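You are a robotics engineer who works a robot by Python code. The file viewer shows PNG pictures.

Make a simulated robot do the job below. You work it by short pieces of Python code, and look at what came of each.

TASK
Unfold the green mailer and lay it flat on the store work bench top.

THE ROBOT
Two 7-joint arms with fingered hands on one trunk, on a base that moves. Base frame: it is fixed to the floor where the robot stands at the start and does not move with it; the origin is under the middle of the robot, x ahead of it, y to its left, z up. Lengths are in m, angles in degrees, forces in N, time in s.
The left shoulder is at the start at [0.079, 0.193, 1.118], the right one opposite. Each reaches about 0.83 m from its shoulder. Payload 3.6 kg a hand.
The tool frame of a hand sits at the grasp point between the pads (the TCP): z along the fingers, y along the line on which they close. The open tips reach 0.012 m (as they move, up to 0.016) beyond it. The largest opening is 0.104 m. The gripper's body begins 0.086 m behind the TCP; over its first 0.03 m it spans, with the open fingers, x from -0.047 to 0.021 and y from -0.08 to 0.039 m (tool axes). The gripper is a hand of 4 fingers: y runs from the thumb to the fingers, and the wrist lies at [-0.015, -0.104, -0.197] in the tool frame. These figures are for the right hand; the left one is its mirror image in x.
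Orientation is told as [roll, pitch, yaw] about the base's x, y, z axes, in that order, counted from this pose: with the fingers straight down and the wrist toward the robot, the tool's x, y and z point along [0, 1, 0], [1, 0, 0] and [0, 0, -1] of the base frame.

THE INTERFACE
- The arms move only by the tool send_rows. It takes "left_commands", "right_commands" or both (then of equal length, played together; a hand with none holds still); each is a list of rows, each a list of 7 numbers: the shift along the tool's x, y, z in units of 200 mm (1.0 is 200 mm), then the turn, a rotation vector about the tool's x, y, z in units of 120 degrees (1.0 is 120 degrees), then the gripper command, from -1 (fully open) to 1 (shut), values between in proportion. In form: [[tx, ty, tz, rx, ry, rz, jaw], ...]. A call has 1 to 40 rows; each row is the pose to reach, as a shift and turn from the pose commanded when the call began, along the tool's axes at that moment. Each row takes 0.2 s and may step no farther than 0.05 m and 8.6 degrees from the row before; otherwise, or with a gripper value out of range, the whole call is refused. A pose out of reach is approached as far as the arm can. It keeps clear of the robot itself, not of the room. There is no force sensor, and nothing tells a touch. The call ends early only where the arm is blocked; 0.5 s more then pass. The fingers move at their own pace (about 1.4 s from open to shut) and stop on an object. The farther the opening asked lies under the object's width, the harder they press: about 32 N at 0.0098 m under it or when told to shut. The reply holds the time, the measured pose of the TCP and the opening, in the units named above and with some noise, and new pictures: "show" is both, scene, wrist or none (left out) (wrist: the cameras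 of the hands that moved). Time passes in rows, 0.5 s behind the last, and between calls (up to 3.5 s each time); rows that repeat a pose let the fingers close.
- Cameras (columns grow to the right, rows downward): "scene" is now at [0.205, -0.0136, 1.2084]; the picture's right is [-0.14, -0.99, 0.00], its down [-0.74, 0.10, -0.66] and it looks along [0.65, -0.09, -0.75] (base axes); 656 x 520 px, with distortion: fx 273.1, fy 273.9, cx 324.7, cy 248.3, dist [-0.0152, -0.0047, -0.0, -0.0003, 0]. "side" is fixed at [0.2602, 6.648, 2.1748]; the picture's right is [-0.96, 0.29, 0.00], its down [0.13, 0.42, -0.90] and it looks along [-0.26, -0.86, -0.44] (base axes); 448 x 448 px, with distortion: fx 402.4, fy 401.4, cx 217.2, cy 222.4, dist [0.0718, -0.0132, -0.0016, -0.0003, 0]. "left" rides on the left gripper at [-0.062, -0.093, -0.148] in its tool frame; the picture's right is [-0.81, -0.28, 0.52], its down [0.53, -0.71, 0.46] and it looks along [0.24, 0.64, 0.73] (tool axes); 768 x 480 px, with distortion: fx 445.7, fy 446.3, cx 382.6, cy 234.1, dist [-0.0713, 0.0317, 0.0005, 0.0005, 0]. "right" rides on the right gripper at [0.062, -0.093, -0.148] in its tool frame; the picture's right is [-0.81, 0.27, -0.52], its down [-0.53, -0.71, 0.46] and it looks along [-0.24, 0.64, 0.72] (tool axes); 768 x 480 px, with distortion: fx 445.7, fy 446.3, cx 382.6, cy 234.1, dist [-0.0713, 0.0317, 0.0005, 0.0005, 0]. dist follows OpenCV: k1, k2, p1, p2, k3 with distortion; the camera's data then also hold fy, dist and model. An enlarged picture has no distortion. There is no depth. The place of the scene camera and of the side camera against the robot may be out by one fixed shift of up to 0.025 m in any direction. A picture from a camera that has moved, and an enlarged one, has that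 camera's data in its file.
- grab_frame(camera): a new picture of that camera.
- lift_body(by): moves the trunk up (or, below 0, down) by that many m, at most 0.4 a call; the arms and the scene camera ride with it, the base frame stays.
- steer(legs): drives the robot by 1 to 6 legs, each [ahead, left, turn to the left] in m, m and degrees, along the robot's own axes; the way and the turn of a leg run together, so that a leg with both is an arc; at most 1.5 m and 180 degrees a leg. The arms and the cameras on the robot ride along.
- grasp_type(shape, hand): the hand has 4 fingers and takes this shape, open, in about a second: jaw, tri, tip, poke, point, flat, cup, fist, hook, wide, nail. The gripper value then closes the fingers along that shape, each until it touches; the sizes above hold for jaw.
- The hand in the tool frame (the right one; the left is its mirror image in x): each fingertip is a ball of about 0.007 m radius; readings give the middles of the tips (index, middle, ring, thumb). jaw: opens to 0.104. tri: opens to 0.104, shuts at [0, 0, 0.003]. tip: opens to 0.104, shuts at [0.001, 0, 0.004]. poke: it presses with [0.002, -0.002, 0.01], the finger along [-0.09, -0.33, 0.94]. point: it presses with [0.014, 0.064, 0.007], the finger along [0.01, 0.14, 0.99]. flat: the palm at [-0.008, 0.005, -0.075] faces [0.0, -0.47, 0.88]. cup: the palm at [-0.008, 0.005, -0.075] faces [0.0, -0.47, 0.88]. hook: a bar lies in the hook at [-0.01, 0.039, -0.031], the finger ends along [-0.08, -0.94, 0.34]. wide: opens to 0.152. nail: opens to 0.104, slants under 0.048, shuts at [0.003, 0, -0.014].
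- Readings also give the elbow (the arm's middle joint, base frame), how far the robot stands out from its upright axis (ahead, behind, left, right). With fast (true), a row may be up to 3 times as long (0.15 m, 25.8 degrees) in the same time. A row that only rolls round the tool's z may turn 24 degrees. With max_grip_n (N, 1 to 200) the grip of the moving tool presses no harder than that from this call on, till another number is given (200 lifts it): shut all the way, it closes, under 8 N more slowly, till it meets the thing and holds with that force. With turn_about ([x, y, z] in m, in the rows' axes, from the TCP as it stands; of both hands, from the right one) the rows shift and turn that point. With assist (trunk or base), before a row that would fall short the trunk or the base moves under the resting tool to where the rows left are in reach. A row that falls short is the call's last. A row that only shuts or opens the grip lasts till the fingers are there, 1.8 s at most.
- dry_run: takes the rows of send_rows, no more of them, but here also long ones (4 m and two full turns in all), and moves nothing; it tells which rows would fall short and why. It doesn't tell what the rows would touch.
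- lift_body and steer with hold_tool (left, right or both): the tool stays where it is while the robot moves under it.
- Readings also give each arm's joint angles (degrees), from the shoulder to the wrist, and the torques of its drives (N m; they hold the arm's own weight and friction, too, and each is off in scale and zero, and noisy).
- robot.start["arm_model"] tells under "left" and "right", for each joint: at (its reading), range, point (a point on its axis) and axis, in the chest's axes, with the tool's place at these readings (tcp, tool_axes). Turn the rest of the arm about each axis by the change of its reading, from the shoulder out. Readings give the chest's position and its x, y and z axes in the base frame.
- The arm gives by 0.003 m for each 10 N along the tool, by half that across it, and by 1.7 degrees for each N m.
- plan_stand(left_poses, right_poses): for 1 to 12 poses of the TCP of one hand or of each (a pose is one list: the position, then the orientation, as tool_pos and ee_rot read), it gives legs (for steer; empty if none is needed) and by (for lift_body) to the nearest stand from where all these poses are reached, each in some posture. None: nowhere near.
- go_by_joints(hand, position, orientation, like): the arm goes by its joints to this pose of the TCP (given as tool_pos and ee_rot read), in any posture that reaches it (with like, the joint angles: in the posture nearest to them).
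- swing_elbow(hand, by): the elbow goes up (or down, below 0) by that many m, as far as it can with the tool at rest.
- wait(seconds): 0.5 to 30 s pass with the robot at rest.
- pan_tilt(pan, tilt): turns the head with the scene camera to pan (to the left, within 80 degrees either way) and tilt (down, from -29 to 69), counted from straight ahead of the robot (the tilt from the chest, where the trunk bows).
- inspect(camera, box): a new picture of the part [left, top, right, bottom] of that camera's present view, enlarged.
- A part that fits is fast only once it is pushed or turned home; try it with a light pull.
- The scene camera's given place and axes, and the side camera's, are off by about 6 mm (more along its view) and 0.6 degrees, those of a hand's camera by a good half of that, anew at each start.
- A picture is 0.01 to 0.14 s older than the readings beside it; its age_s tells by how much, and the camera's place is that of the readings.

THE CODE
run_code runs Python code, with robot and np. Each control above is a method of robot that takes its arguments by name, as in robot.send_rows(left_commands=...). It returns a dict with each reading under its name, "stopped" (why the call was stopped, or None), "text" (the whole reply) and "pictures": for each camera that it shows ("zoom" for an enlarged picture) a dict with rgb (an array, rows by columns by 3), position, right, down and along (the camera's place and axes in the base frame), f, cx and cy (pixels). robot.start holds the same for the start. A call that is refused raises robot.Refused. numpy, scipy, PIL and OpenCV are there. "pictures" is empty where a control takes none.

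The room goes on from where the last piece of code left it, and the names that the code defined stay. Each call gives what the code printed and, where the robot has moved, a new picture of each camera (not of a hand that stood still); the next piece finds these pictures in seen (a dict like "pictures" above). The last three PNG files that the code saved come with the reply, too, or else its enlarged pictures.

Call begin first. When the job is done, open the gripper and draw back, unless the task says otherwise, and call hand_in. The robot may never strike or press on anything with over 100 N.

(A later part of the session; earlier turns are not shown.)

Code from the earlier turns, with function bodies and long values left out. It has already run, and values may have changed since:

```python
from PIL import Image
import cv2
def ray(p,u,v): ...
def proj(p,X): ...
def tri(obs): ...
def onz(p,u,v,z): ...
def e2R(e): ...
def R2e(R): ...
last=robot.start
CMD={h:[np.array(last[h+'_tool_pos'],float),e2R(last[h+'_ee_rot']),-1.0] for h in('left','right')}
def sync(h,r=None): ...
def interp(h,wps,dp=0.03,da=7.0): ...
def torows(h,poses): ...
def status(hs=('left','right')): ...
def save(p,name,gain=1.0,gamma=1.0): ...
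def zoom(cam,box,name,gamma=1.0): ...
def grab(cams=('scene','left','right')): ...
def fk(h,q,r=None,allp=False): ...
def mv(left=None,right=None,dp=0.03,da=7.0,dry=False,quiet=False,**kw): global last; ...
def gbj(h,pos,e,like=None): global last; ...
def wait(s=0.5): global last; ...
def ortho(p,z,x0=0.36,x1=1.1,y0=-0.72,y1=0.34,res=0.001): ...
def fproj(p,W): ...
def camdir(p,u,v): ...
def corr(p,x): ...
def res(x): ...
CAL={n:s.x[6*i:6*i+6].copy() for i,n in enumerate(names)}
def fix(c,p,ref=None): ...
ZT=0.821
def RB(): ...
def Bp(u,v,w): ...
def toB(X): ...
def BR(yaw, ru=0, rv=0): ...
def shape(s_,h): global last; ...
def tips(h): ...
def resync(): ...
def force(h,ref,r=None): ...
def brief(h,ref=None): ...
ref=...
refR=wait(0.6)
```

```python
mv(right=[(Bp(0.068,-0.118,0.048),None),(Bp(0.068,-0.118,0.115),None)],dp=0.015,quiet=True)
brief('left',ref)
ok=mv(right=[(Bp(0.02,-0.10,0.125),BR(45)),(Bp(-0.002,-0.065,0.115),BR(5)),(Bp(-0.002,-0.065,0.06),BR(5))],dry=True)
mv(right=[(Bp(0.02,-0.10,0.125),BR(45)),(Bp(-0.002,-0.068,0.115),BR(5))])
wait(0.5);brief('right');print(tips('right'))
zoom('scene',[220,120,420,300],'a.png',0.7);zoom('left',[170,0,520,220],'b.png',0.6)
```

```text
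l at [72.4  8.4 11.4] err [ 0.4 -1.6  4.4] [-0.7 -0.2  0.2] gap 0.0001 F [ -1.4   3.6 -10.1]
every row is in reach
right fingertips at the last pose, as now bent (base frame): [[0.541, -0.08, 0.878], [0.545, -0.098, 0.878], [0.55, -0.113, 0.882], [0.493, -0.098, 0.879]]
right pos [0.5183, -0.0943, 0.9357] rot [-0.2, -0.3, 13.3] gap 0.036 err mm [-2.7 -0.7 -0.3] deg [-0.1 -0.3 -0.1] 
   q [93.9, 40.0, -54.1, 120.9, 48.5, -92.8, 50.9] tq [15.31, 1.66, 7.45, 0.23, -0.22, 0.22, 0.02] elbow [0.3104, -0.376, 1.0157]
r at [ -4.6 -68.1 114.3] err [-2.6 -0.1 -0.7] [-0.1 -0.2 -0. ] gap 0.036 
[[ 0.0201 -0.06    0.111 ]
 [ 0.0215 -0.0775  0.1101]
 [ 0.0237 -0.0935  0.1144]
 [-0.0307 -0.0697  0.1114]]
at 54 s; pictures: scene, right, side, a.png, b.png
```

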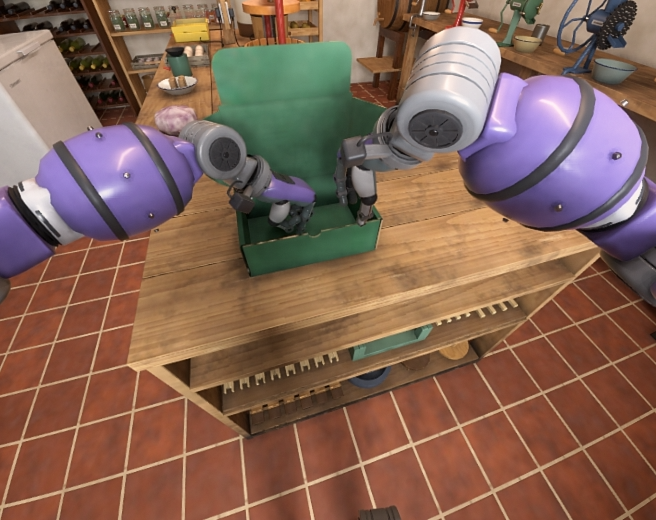

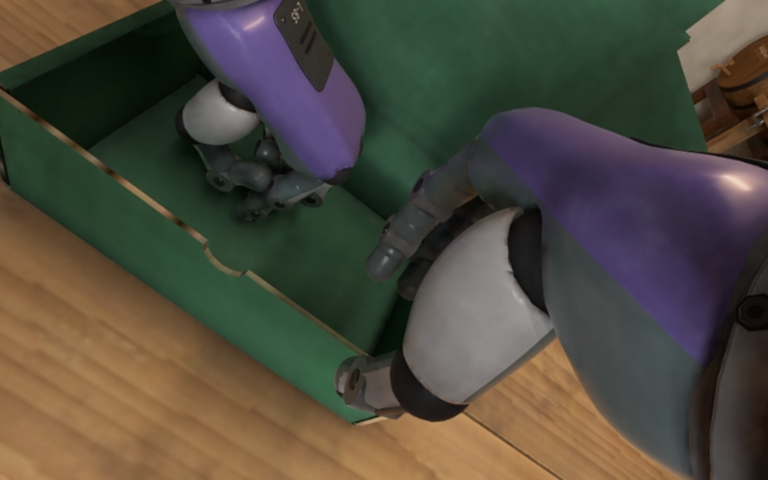

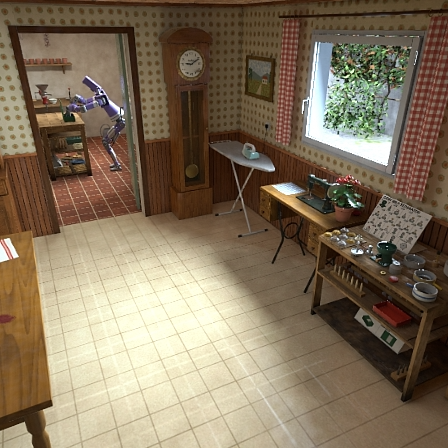

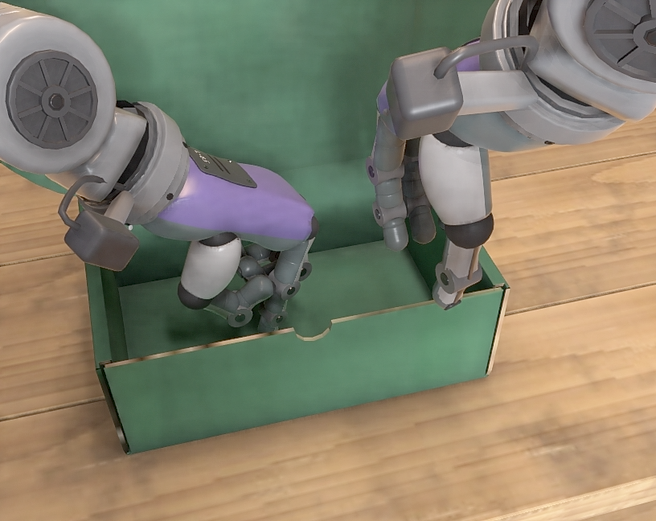

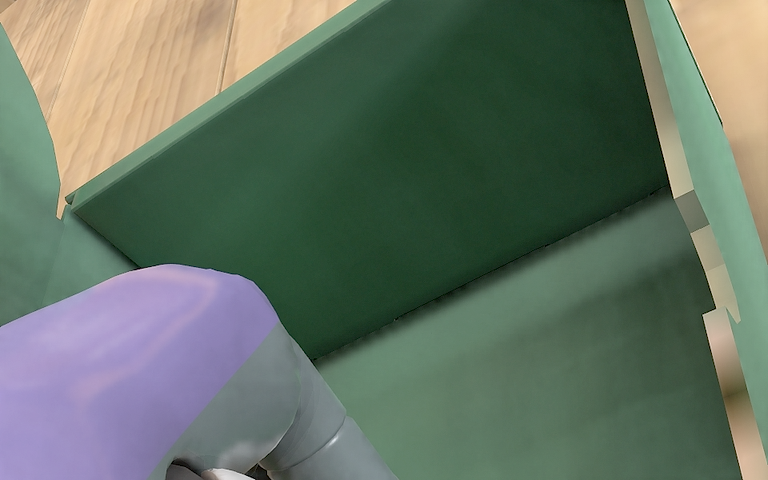

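```python
mv(right=[(Bp(0.0,-0.062,0.10),BR(0)),(Bp(0.0,-0.062,0.068),None)],dp=0.015,quiet=True)
refR=wait(0.5);brief('right')
for u in(-0.010,-0.014,-0.017,-0.020,-0.023,-0.026,-0.029):
    mv(right=[(Bp(u,-0.062,0.068),None)],quiet=True);brief('right',refR);brief('left',ref);print(np.round(tips('right')[:3,0]*1000,1).tolist())
    if force('right',refR)[0]<-5: break
zoom('scene',[220,120,420,300],'a.png',0.7);zoom('left',[170,0,520,220],'b.png',0.6);zoom('right',[0,0,300,220],'c.png',0.6)
```

```text
r at [ -3.1 -63.9  70. ] err [-3.1 -1.9  2. ] [-0.3 -0.4 -0. ] gap 0.036 
r at [-13.4 -62.1  67.4] err [-3.4 -0.1 -0.6] [-0.3 -0.4 -0. ] gap 0.036 F [ 0.1 -0.1 -0.6]
l at [71.1 10.6 12.4] err [-0.9  0.6  5.4] [-0.5 -0.1  0.2] gap 0.0001 F [  2.9  -3.5 -13.1]
[11.9, 11.8, 12.6]
r at [-16.6 -63.   69.3] err [-2.6 -1.   1.3] [-0.2 -0.4 -0. ] gap 0.036 F [ 0.3 -0.4 -0.6]
l at [71.1 10.7 12.5] err [-0.9  0.7  5.5] [-0.5 -0.1  0.2] gap 0.0001 F [  3.1  -3.8 -13.5]
[8.7, 8.7, 9.4]
r at [-19.  -63.4  67.6] err [-2.  -1.4 -0.4] [-0.3 -0.4 -0. ] gap 0.036 F [-0.3 -0.3 -0.2]
l at [71.1 10.6 12.5] err [-0.9  0.6  5.5] [-0.5 -0.1  0.2] gap 0.0001 F [  3.   -3.8 -13.4]
[6.4, 6.3, 7.0]
r at [-21.  -63.8  68.3] err [-1.  -1.8  0.3] [-0.3 -0.4 -0. ] gap 0.0364 F [-1.   0.3 -1.2]
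l at [71.1 10.6 12.4] err [-0.9  0.6  5.4] [-0.5 -0.1  0.2] gap 0.0001 F [  3.1  -3.8 -13.6]
[4.9, 4.8, 5.0]
r at [-24.9 -63.4  67.9] err [-1.9 -1.4 -0.1] [-0.3 -0.4 -0. ] gap 0.0363 F [-0.4  0.2 -1.7]
l at [71.1 10.6 12.4] err [-0.9  0.6  5.4] [-0.5 -0.1  0.2] gap 0.0001 F [  3.1  -3.5 -13.6]
[1.0, 0.9, 1.1]
r at [-27.1 -63.8  68.1] err [-1.1 -1.8  0.1] [-0.3 -0.4 -0.1] gap 0.0371 F [-2.1  0.  -1.2]
l at [71.2 10.6 12.4] err [-0.8  0.6  5.4] [-0.5 -0.   0.2] gap 0.0001 F [  3.4  -3.5 -13.4]
[-1.2, -1.3, -1.2]
r at [-30.9 -64.3  69.2] err [-1.9 -2.3  1.2] [-0.2 -0.3 -0.1] gap 0.0367 F [-3.1  0.1 -2.5]
l at [71.1  9.2 12.9] err [-0.9 -0.8  5.9] [-0.6 -0.1  0.1] gap 0.0001 F [  3.9  -1.9 -14. ]
[-3.9, -3.9, -5.0]
at 60 s; pictures: scene, right, side, a.png, b.png, c.png
```

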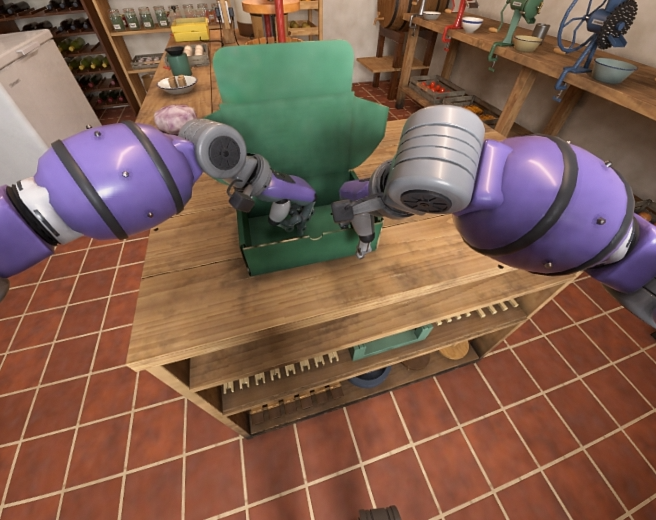

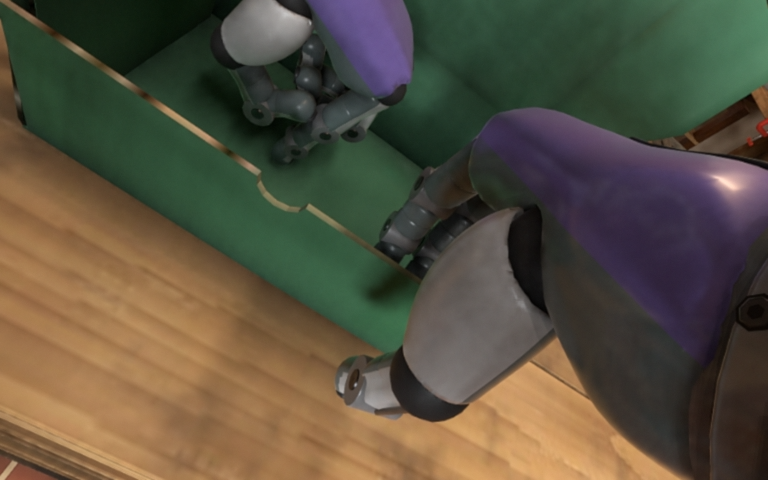

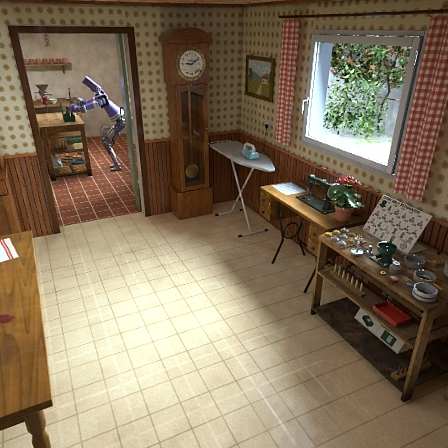

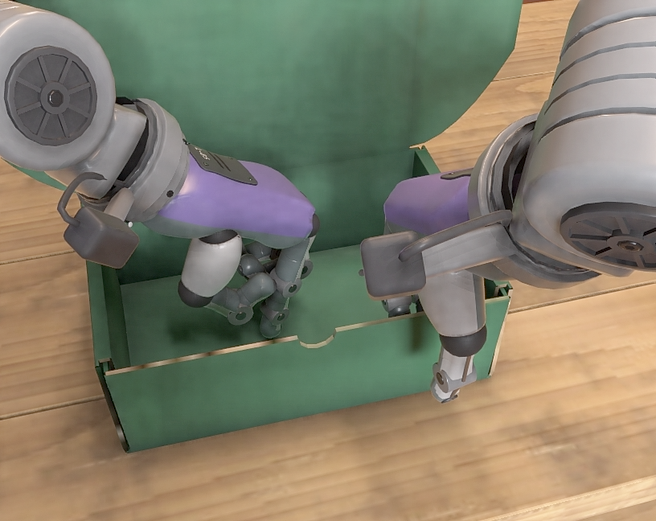

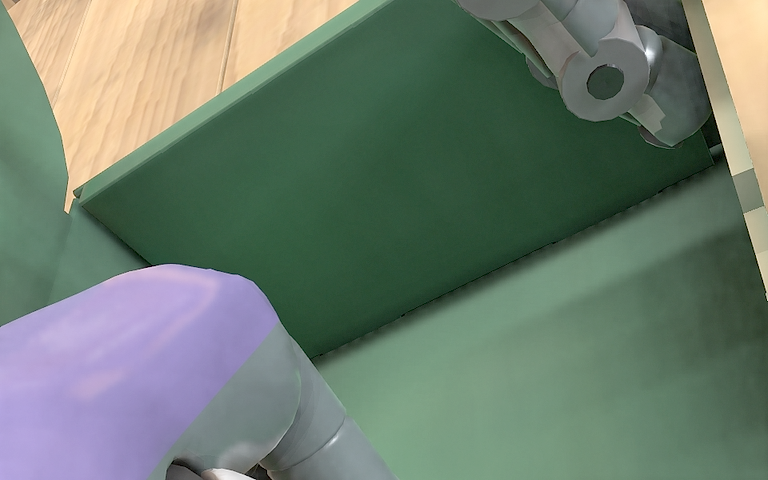

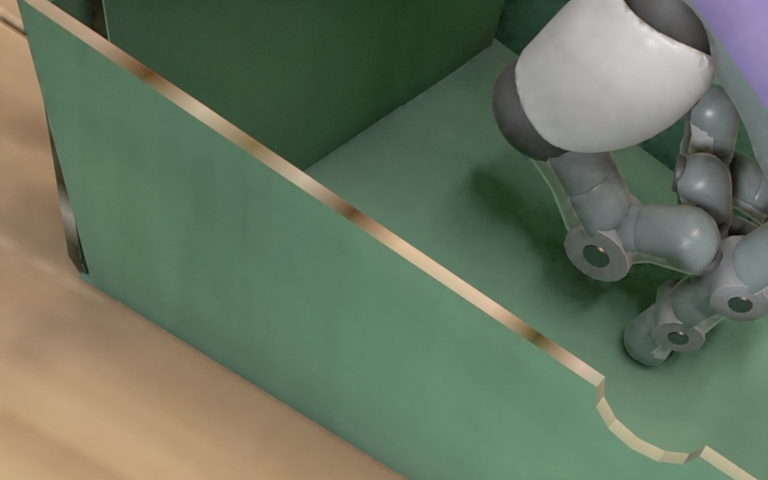

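```python
mv(right=[(Bp(-0.008,-0.062,0.068),None),(Bp(-0.008,-0.028,0.066),None)],dp=0.012,quiet=True)
mv(left=[(Bp(0.072,0.01,0.005),None)],quiet=True)
refR=wait(0.5);brief('right');brief('left',ref)
for u in(-0.024,-0.029,-0.033,-0.037,-0.041,-0.045):
    mv(right=[(Bp(u,-0.028,0.065),None)],quiet=True);brief('right',refR);brief('left',ref);print(np.round(tips('right')[:3,0]*1000,1).tolist())
    if force('right',refR)[0]<-7: break
zoom('scene',[220,120,420,300],'a.png',0.7);zoom('left',[170,0,620,280],'b.png',0.6);zoom('right',[0,0,300,220],'c.png',0.6)
```

```text
r at [-12.3 -27.2  67.5] err [-4.3  0.8  1.5] [0. 0. 0.] gap 0.0358 
l at [71.   9.3 13. ] err [-1.  -0.7  8. ] [-0.7 -0.2  0.2] gap 0.0001 F [  2.5  -2.  -15.3]
r at [-27.9 -29.9  66.1] err [-3.9 -1.9  1.1] [-0.  -0.1 -0. ] gap 0.036 F [-0.7 -0.1  0.7]
l at [71.   9.3 13. ] err [-1.  -0.7  8. ] [-0.7 -0.2  0.2] gap 0.0001 F [  2.5  -1.5 -15.4]
[-2.0, -3.2, -1.9]
r at [-30.  -29.6  67.1] err [-1.  -1.6  2.1] [-0.1 -0.1 -0.1] gap 0.0369 F [-2.9  0.4 -2.2]
l at [71.   9.3 12.9] err [-1.  -0.7  7.9] [-0.7 -0.1  0.1] gap 0.0001 F [  3.4  -1.9 -15.7]
[-1.1, -2.5, -2.6]
r at [-32.  -30.1  66.8] err [ 1.  -2.1  1.8] [-0.1 -0.2 -0.1] gap 0.0383 F [-7.2 -0.5 -1.5]
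l at [70.7  8.9 12.9] err [-1.3 -1.1  7.9] [-0.8 -0.  -0. ] gap 0.0001 F [  5.3  -1.7 -16.7]
[-3.2, -4.5, -4.7]
at 64 s; pictures: scene, right, side, a.png, b.png, c.png
```

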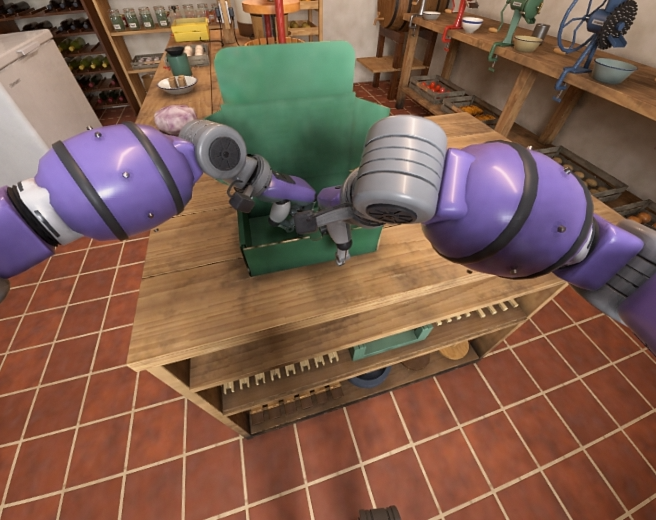

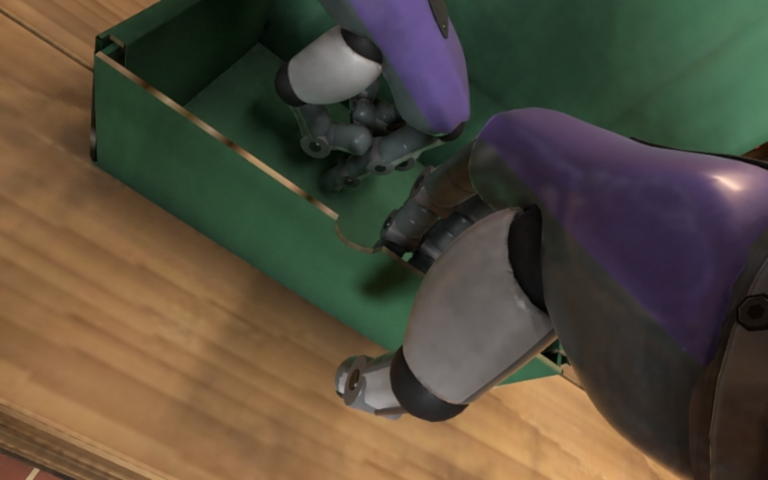

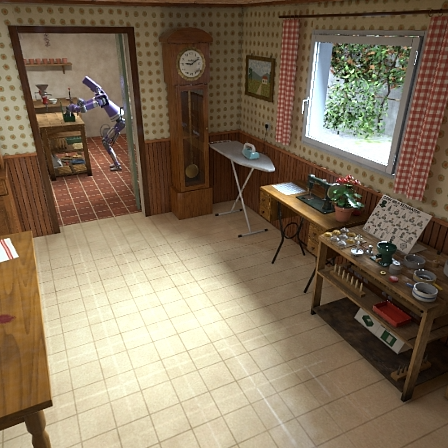

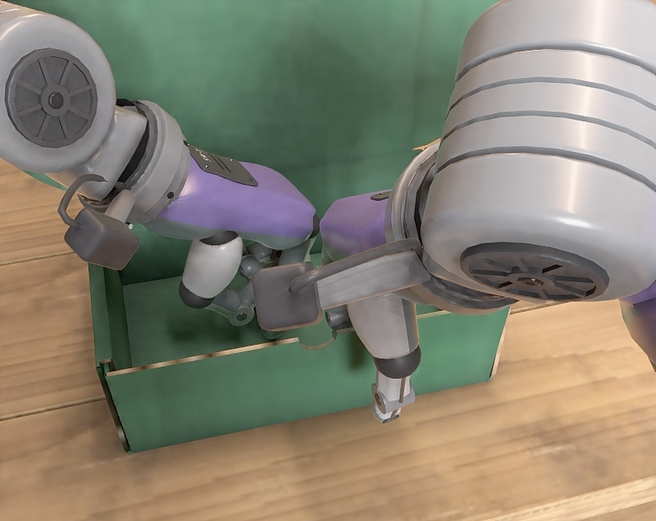

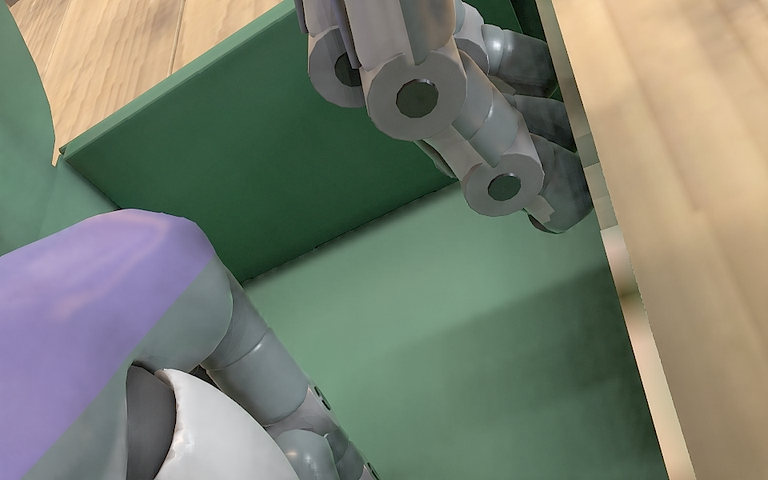

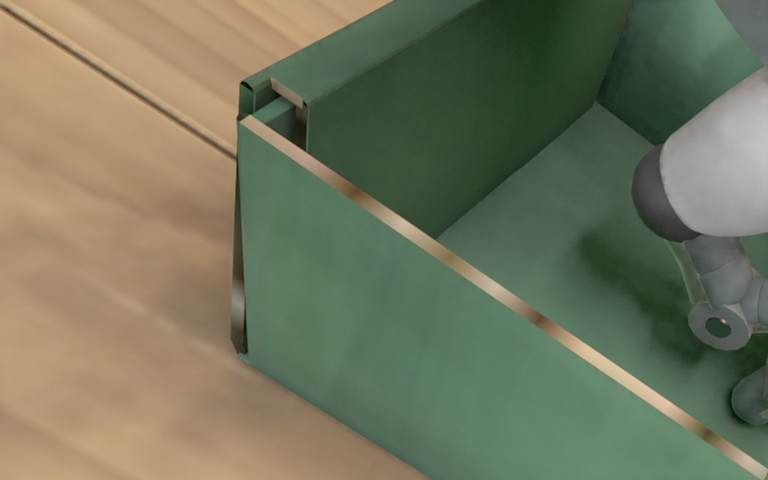

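```python
zoom('right',[70,15,170,85],'a.png',0.5);zoom('right',[500,320,600,400],'b.png',0.5);zoom('scene',[225,180,295,280],'c.png',0.6)
```

```text
at 64 s; pictures: a.png, b.png, c.png
```

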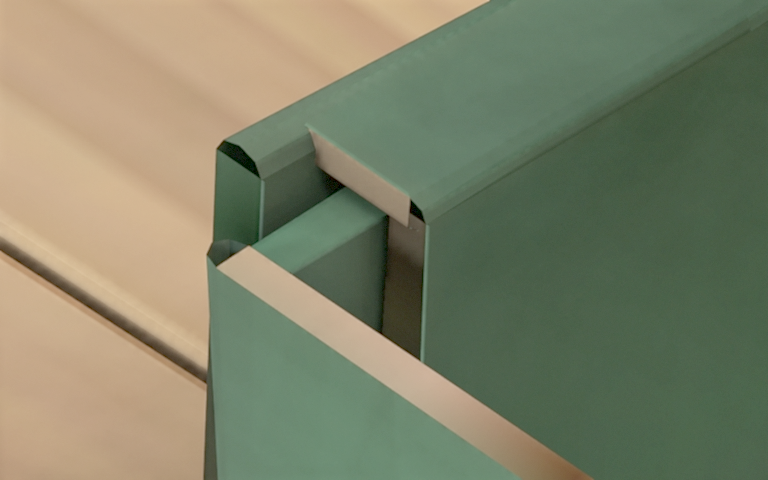

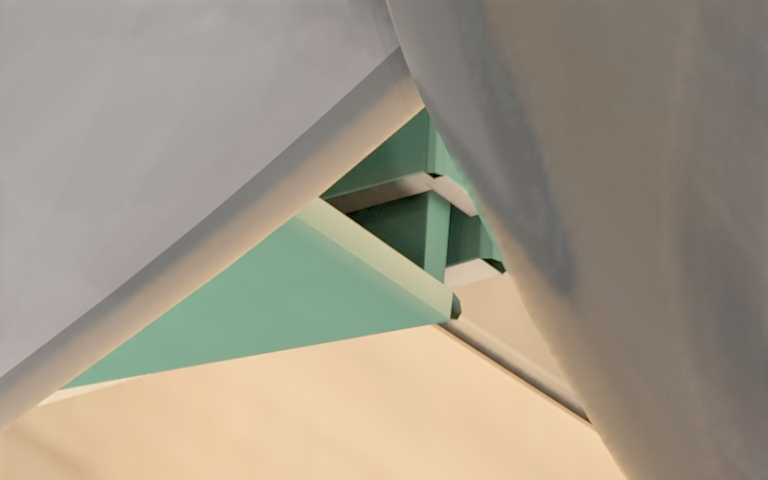

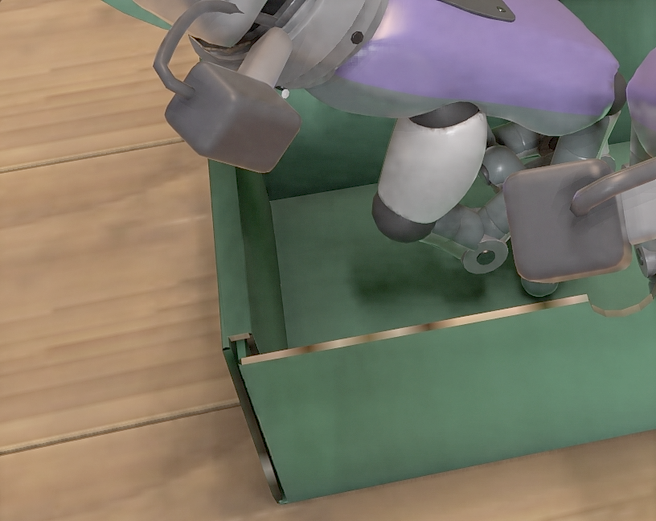

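```python
def montage(ims,name,cols=2):
    h=max(i.shape[0] for i in ims);w=max(i.shape[1] for i in ims);rows=-(-len(ims)//cols)
    A=np.zeros((h*rows,w*cols,3),np.uint8)
    for k,i in enumerate(ims): A[(k//cols)*h:(k//cols)*h+i.shape[0],(k%cols)*w:(k%cols)*w+i.shape[1]]=i
    Image.fromarray(A).save(name)
def zi(cam,box,gamma=0.55):
    a=robot.inspect(camera=cam,box=[int(b) for b in box])['pictures']['zoom']['rgb']
    return ((a/255.)**gamma*255).astype(np.uint8)
ims=[zi('right',[70,15,200,100]),zi('left',[180,70,450,240])]
mv(left=[(Bp(0.073,0.01,0.002),None)],quiet=True)
for u in(-0.036,-0.039,-0.042,-0.045):
    mv(right=[(Bp(u,-0.028,0.065),None)],quiet=True);brief('right',refR);brief('left',ref);print(np.round(tips('right')[:3,0]*1000,1).tolist(),last['left_fingertips'][0])
    if force('right',refR)[0]<-13: break
ims+=[zi('right',[70,15,200,100]),zi('left',[180,70,450,240])]
montage(ims,'a.png')
```

```text
r at [-34.3 -28.7  66.5] err [ 1.7 -0.7  1.5] [-0.1 -0.2 -0.1] gap 0.0374 F [-9.6 -0.5 -1.9]
l at [71.   5.7 13.1] err [-2.  -4.3 11.1] [-0.9  0.1 -0. ] gap 0.0001 F [  9.4   0.9 -20.9]
[-7.8, -8.4, -9.1] [-0.0016, 0.001, 0.0029]
r at [-37.4 -28.9  66.4] err [ 1.6 -0.9  1.4] [-0.1 -0.2 -0.1] gap 0.0373 F [-10.1  -0.2  -1.3]
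l at [70.9  5.4 13.1] err [-2.1 -4.6 11.1] [-1.  0. -0.] gap 0.0001 F [  9.    1.2 -21.2]
[-11.1, -12.3, -13.5] [-0.0016, 0.001, 0.0029]
r at [-39.7 -29.8  67.2] err [ 2.3 -1.8  2.2] [ 0.2 -0.4 -0.1] gap 0.0354 F [-10.6  -0.9  -2.4]
l at [71.   5.4 13.2] err [-2.  -4.6 11.2] [-1.  0. -0.] gap 0.0001 F [  8.8   1.6 -21.1]
[-13.7, -14.6, -14.8] [-0.0016, 0.001, 0.0029]
r at [-43.1 -30.3  67.5] err [ 1.9 -2.3  2.5] [ 0.1 -0.5 -0.2] gap 0.0367 F [-11.2  -1.   -2.9]
l at [71.   5.2 13.2] err [-2.  -4.8 11.2] [-1.  0. -0.] gap 0.0001 F [  9.2   1.7 -21.3]
[-17.0, -18.0, -17.8] [-0.0021, 0.0025, 0.0022]
at 68 s; pictures: scene, right, left, side, a.png
```

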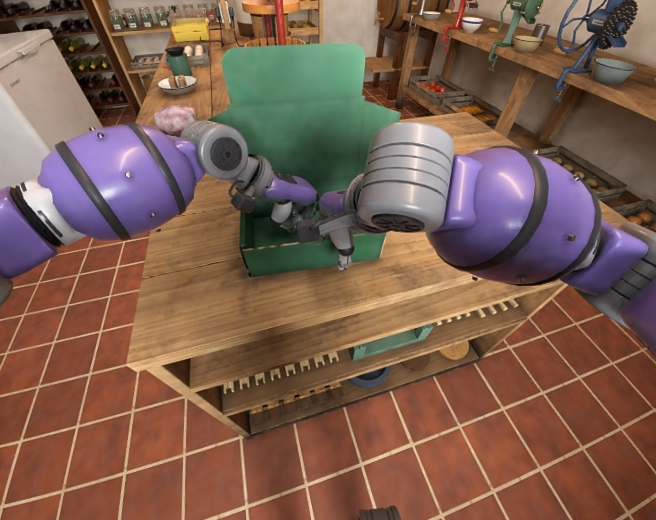

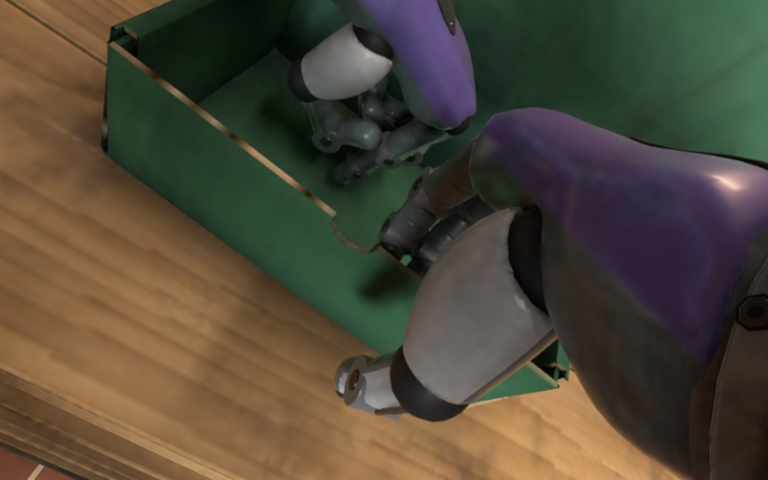

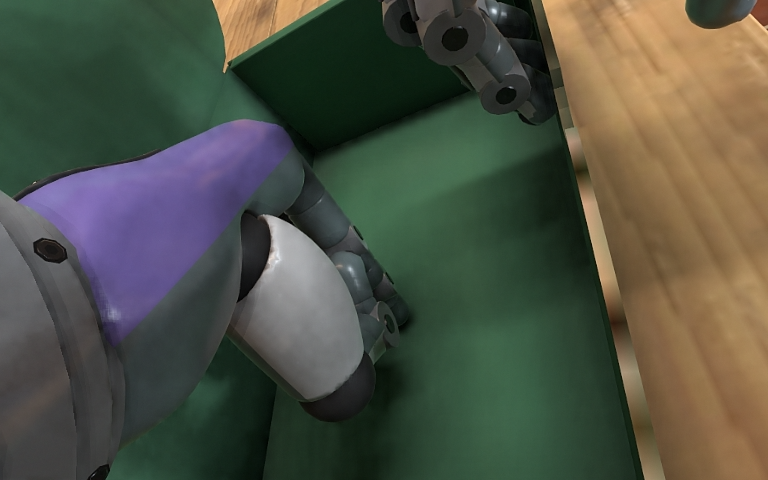

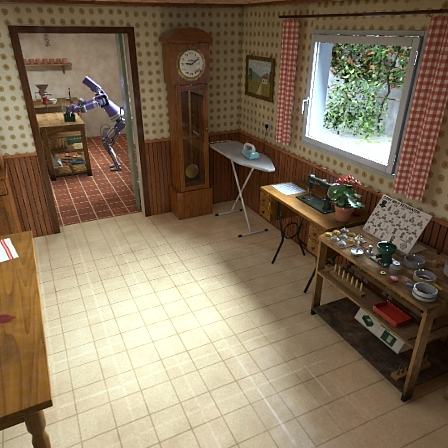

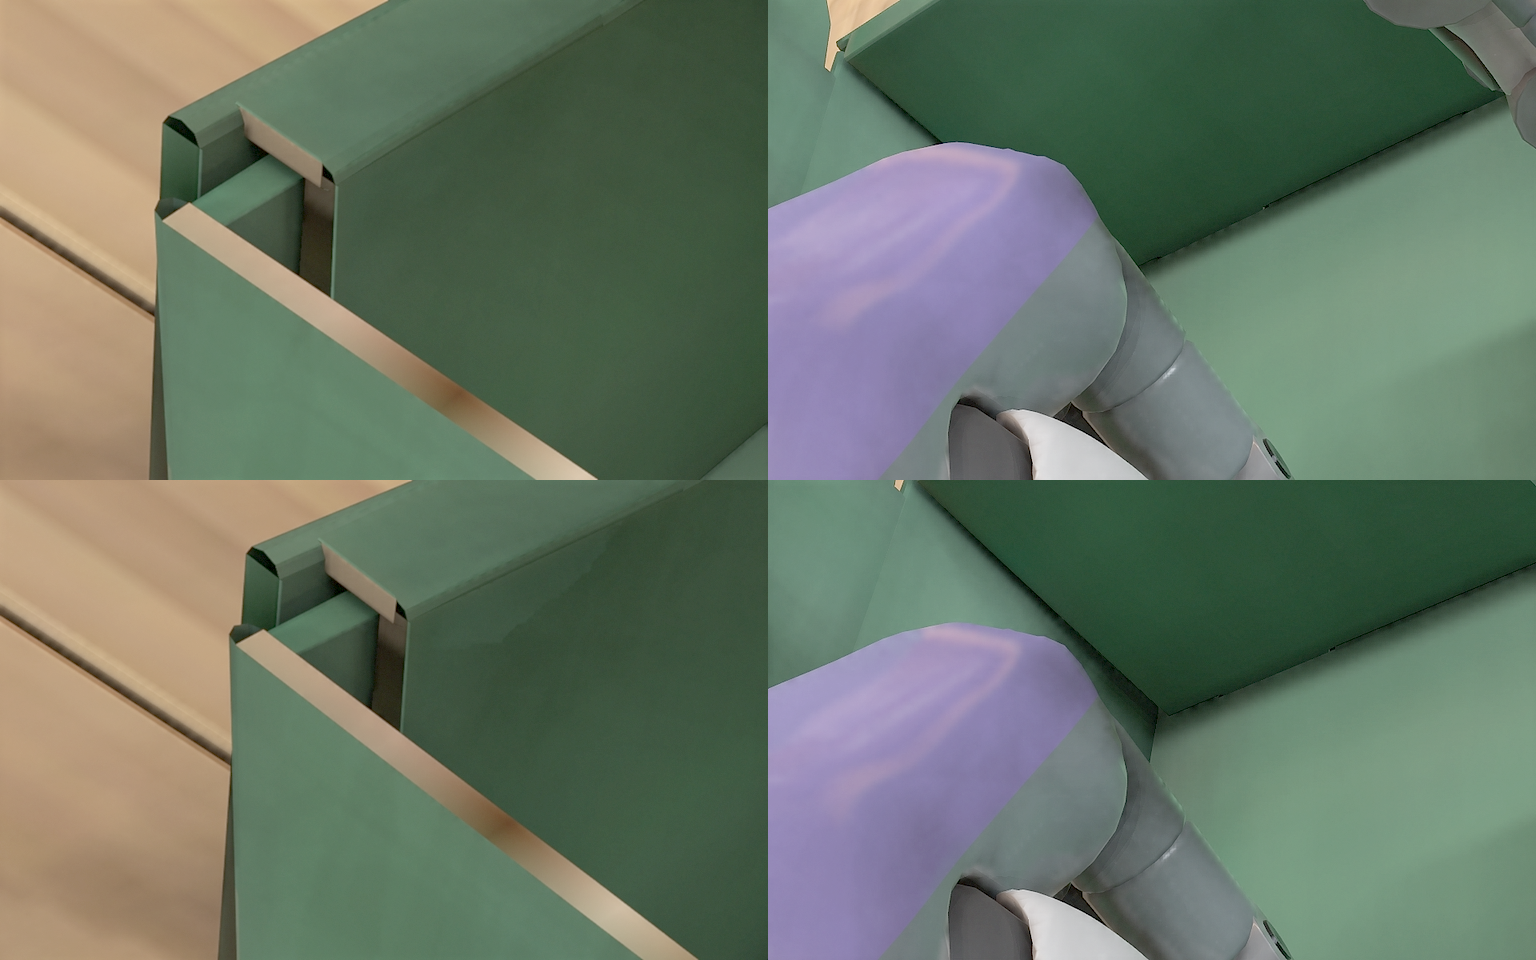

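```python
ims=[zi('left',[300,100,428,180],0.45),zi('right',[180,20,308,100],0.45)]
mv(right=[(Bp(-0.015,-0.028,0.065),None)],dp=0.008,quiet=True);brief('right',refR);brief('left',ref)
wait(1)
ims+=[zi('left',[300,100,428,180],0.45),zi('right',[140,40,268,120],0.45)]
montage(ims,'a.png')
```

```text
r at [-18.4 -30.   65.5] err [-3.4 -2.   0.5] [ 0.   0.  -0.2] gap 0.0341 F [0.3 0.1 0.3]
l at [70.9  5.7 13.4] err [-2.1 -4.3 11.4] [-0.9 -0.   0.1] gap 0.0001 F [  6.6   0.9 -20. ]
at 70 s; pictures: scene, right, side, a.png
```

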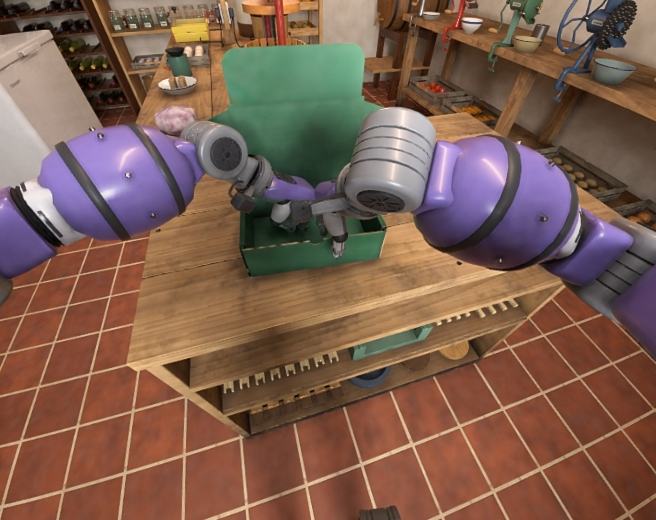

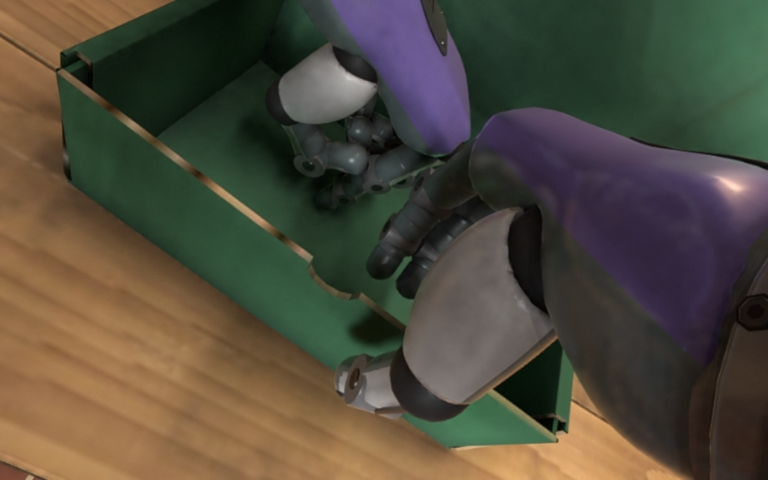

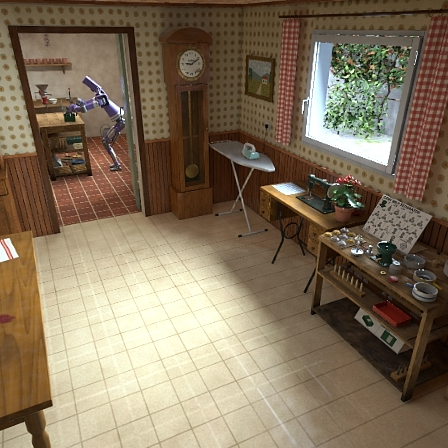

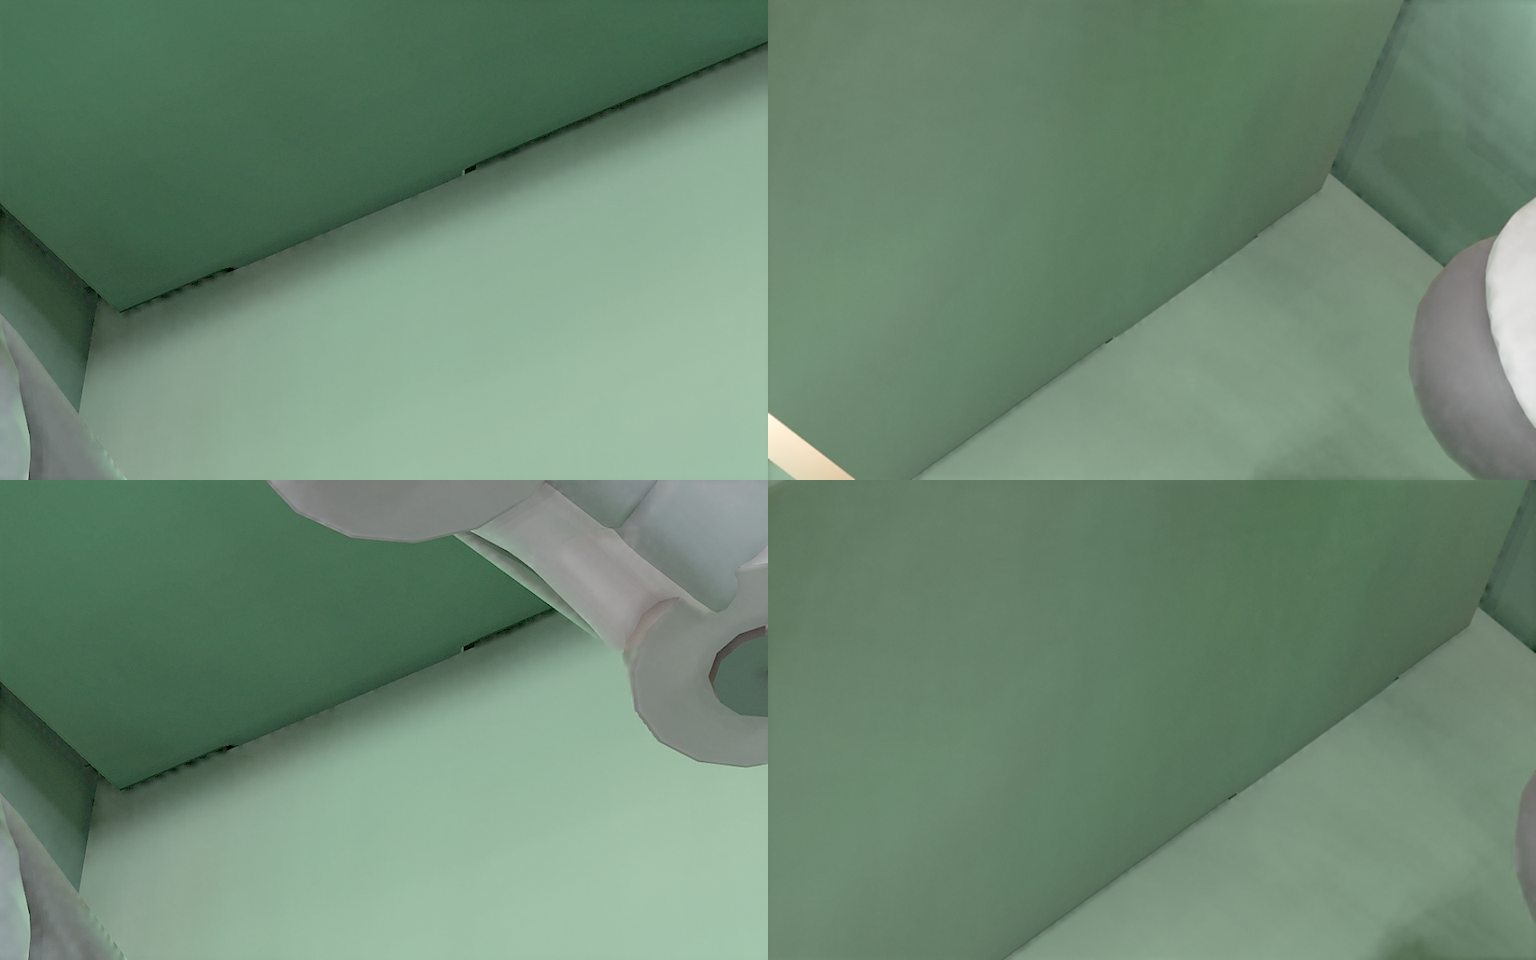

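```python
mv(left=[(Bp(0.072,0.008,0.007),None)],right=[(Bp(-0.012,-0.028,0.115),None)],dp=0.015,quiet=True)
mv(right=[(Bp(0.03,-0.11,0.125),BR(45)),(Bp(0.06,-0.125,0.11),BR(83))],quiet=True)
wait(1);brief('left',ref);brief('right')
def shot(cam,box=None):
    global last
    full=robot.grab_frame(camera=cam)['pictures'][cam]
    if box is None: return fix(cam,full) if cam in CAL else full
    z=robot.inspect(camera=cam,box=[int(b) for b in box])['pictures']['zoom']
    return fix(cam,z,full) if cam in CAL else z
def tipsW(h): return np.array(last[h+'_tool_pos'])+np.array(last[h+'_fingertips'])@e2R(last[h+'_ee_rot']).T
def drawtips(p,gamma=0.7):
    im=((p['rgb']/255.)**gamma*255).astype(np.uint8).copy()
    for h in('left','right'):
        for X in tipsW(h):
            uv=proj(p,X)[0];d=(X-p['position'])@p['along']
            if d>0.02 and np.all(np.abs(uv)<3000): cv2.circle(im,(int(round(uv[0])),int(round(uv[1]))),int(p['f']*0.007/d),(255,0,0),1)
    return im
a=shot('scene',[260,140,410,260]);b=shot('right');c=shot('left');d=shot('right',[300,200,500,420])
montage([drawtips(x) for x in(a,b,c,d)],'a.png')
```

```text
l at [70.8  5.9 13.6] err [-1.2 -2.1  6.6] [-0.7 -0.1  0.1] gap 0.0001 F [  4.3  -2.1 -13.1]
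r at [  57.4 -125.4  112.1] err [-2.6 -0.4  2.1] [-0.1 -0.3 -0.1] gap 0.0364
at 76 s; pictures: scene, right, side, a.png
```

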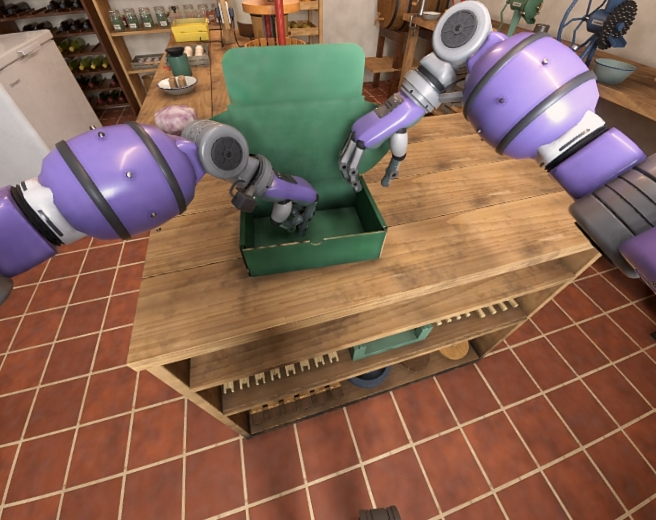

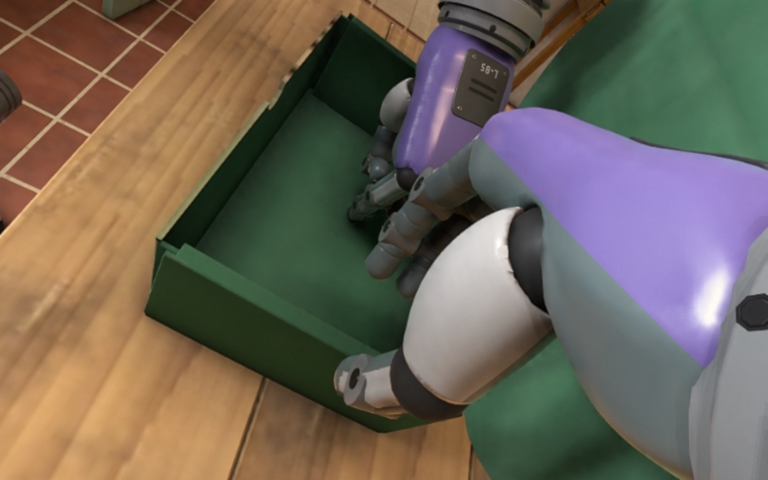

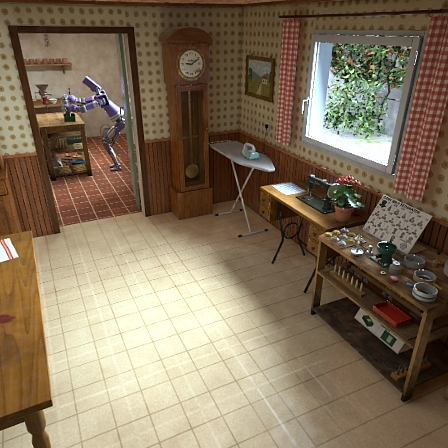

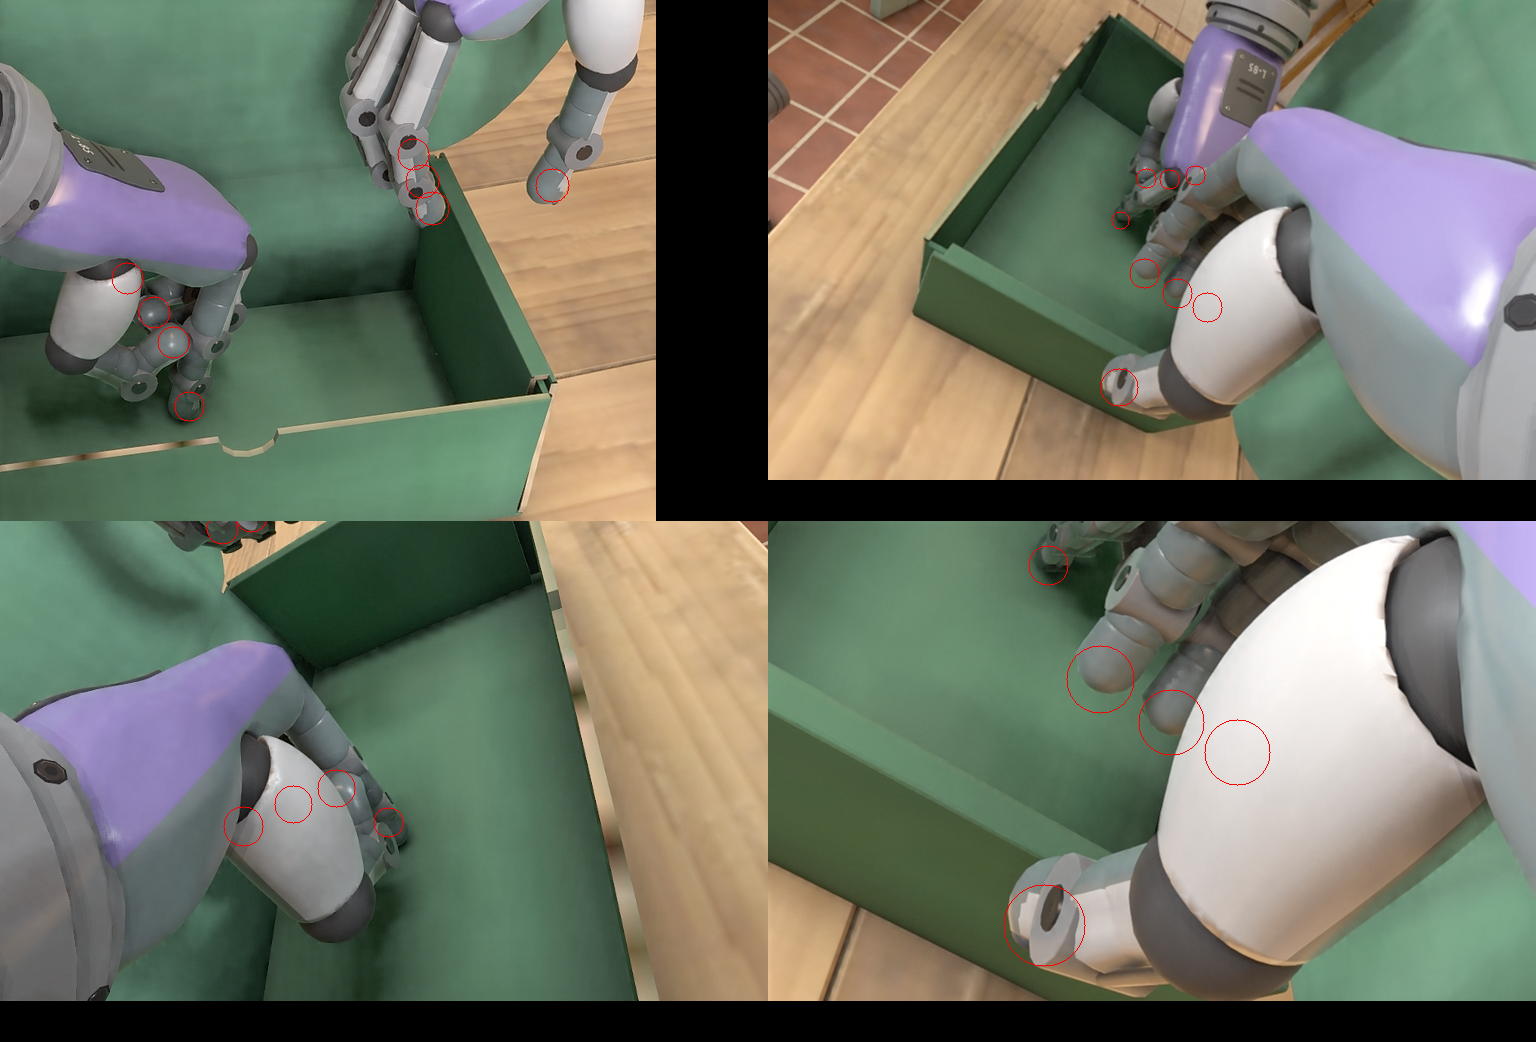

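```python
for n,X in dict(topF=onz(a,556,380,0.900),topB=onz(a,442,153,0.900),inF=onz(a,531,377,0.900),botF=onz(a,522,513,ZT),RbotF=onz(b,145,314,ZT),RbotB=onz(b,379,432,ZT)).items(): print(n,X,toB(X))
print(tri([(a,556,380),(b,162,251)]),tri([(a,522,513),(b,145,314)]),tri([(a,531,377),(b,185,243)]))
```

```text
topF [ 0.5068 -0.1506  0.9   ] [-0.0243 -0.1224  0.079 ]
topB [ 0.6617 -0.1426  0.9   ] [ 0.13   -0.1371  0.079 ]
inF [ 0.5097 -0.1416  0.9   ] [-0.0202 -0.1139  0.079 ]
botF [ 0.5073 -0.1502  0.821 ] [-0.0238 -0.1221  0.    ]
RbotF [ 0.5047 -0.1461  0.821 ] [-0.0257 -0.1176  0.    ]
RbotB [ 0.6605 -0.1387  0.821 ] [ 0.1294 -0.133   0.    ]
(array([ 0.5028, -0.1486,  0.9041]), [0.0, 0.0]) (array([ 0.5047, -0.1481,  0.8251]), [0.0008, 0.0008]) (array([ 0.5073, -0.1401,  0.9028]), [0.0005, 0.0005])
at 76 s; pictures: none, as the robot has not moved
```

```python
BOX=dict(o=np.array([0.500,-0.0297,ZT]),a=2.9)
print(toB(CMD['left'][0]))
ok=mv(right=[(Bp(0.070,-0.1135,0.10),BR(90,-8)),(Bp(0.070,-0.1135,0.073),None),(None,BR(90,30))],dry=True)
if ok:
    mv(right=[(Bp(0.070,-0.1135,0.10),BR(90,-8)),(Bp(0.070,-0.1135,0.073),None)],dp=0.012,quiet=True)
    refR=wait(0.6);brief('right');print(tips('right'))
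    ims=[zi('scene',[330,160,410,260]),zi('left',[300,70,492,190],0.45)];montage(ims,'a.png')
```

```text
[0.0841 0.0179 0.007 ]
every row is in reach
right fingertips at the last pose, as now bent (base frame): [[0.566, -0.117, 0.904], [0.583, -0.116, 0.904], [0.599, -0.116, 0.907], [0.574, -0.162, 0.879]]
r at [  66.3 -116.8   73.5] err [-3.7 -3.3  0.5] [-0.1 -0.2 -0.2] gap 0.0364 
[[ 0.0602 -0.0924  0.0654]
 [ 0.0779 -0.0925  0.0662]
 [ 0.093  -0.0919  0.0691]
 [ 0.0656 -0.1431  0.0744]]
at 78 s; pictures: scene, right, side, a.png
```

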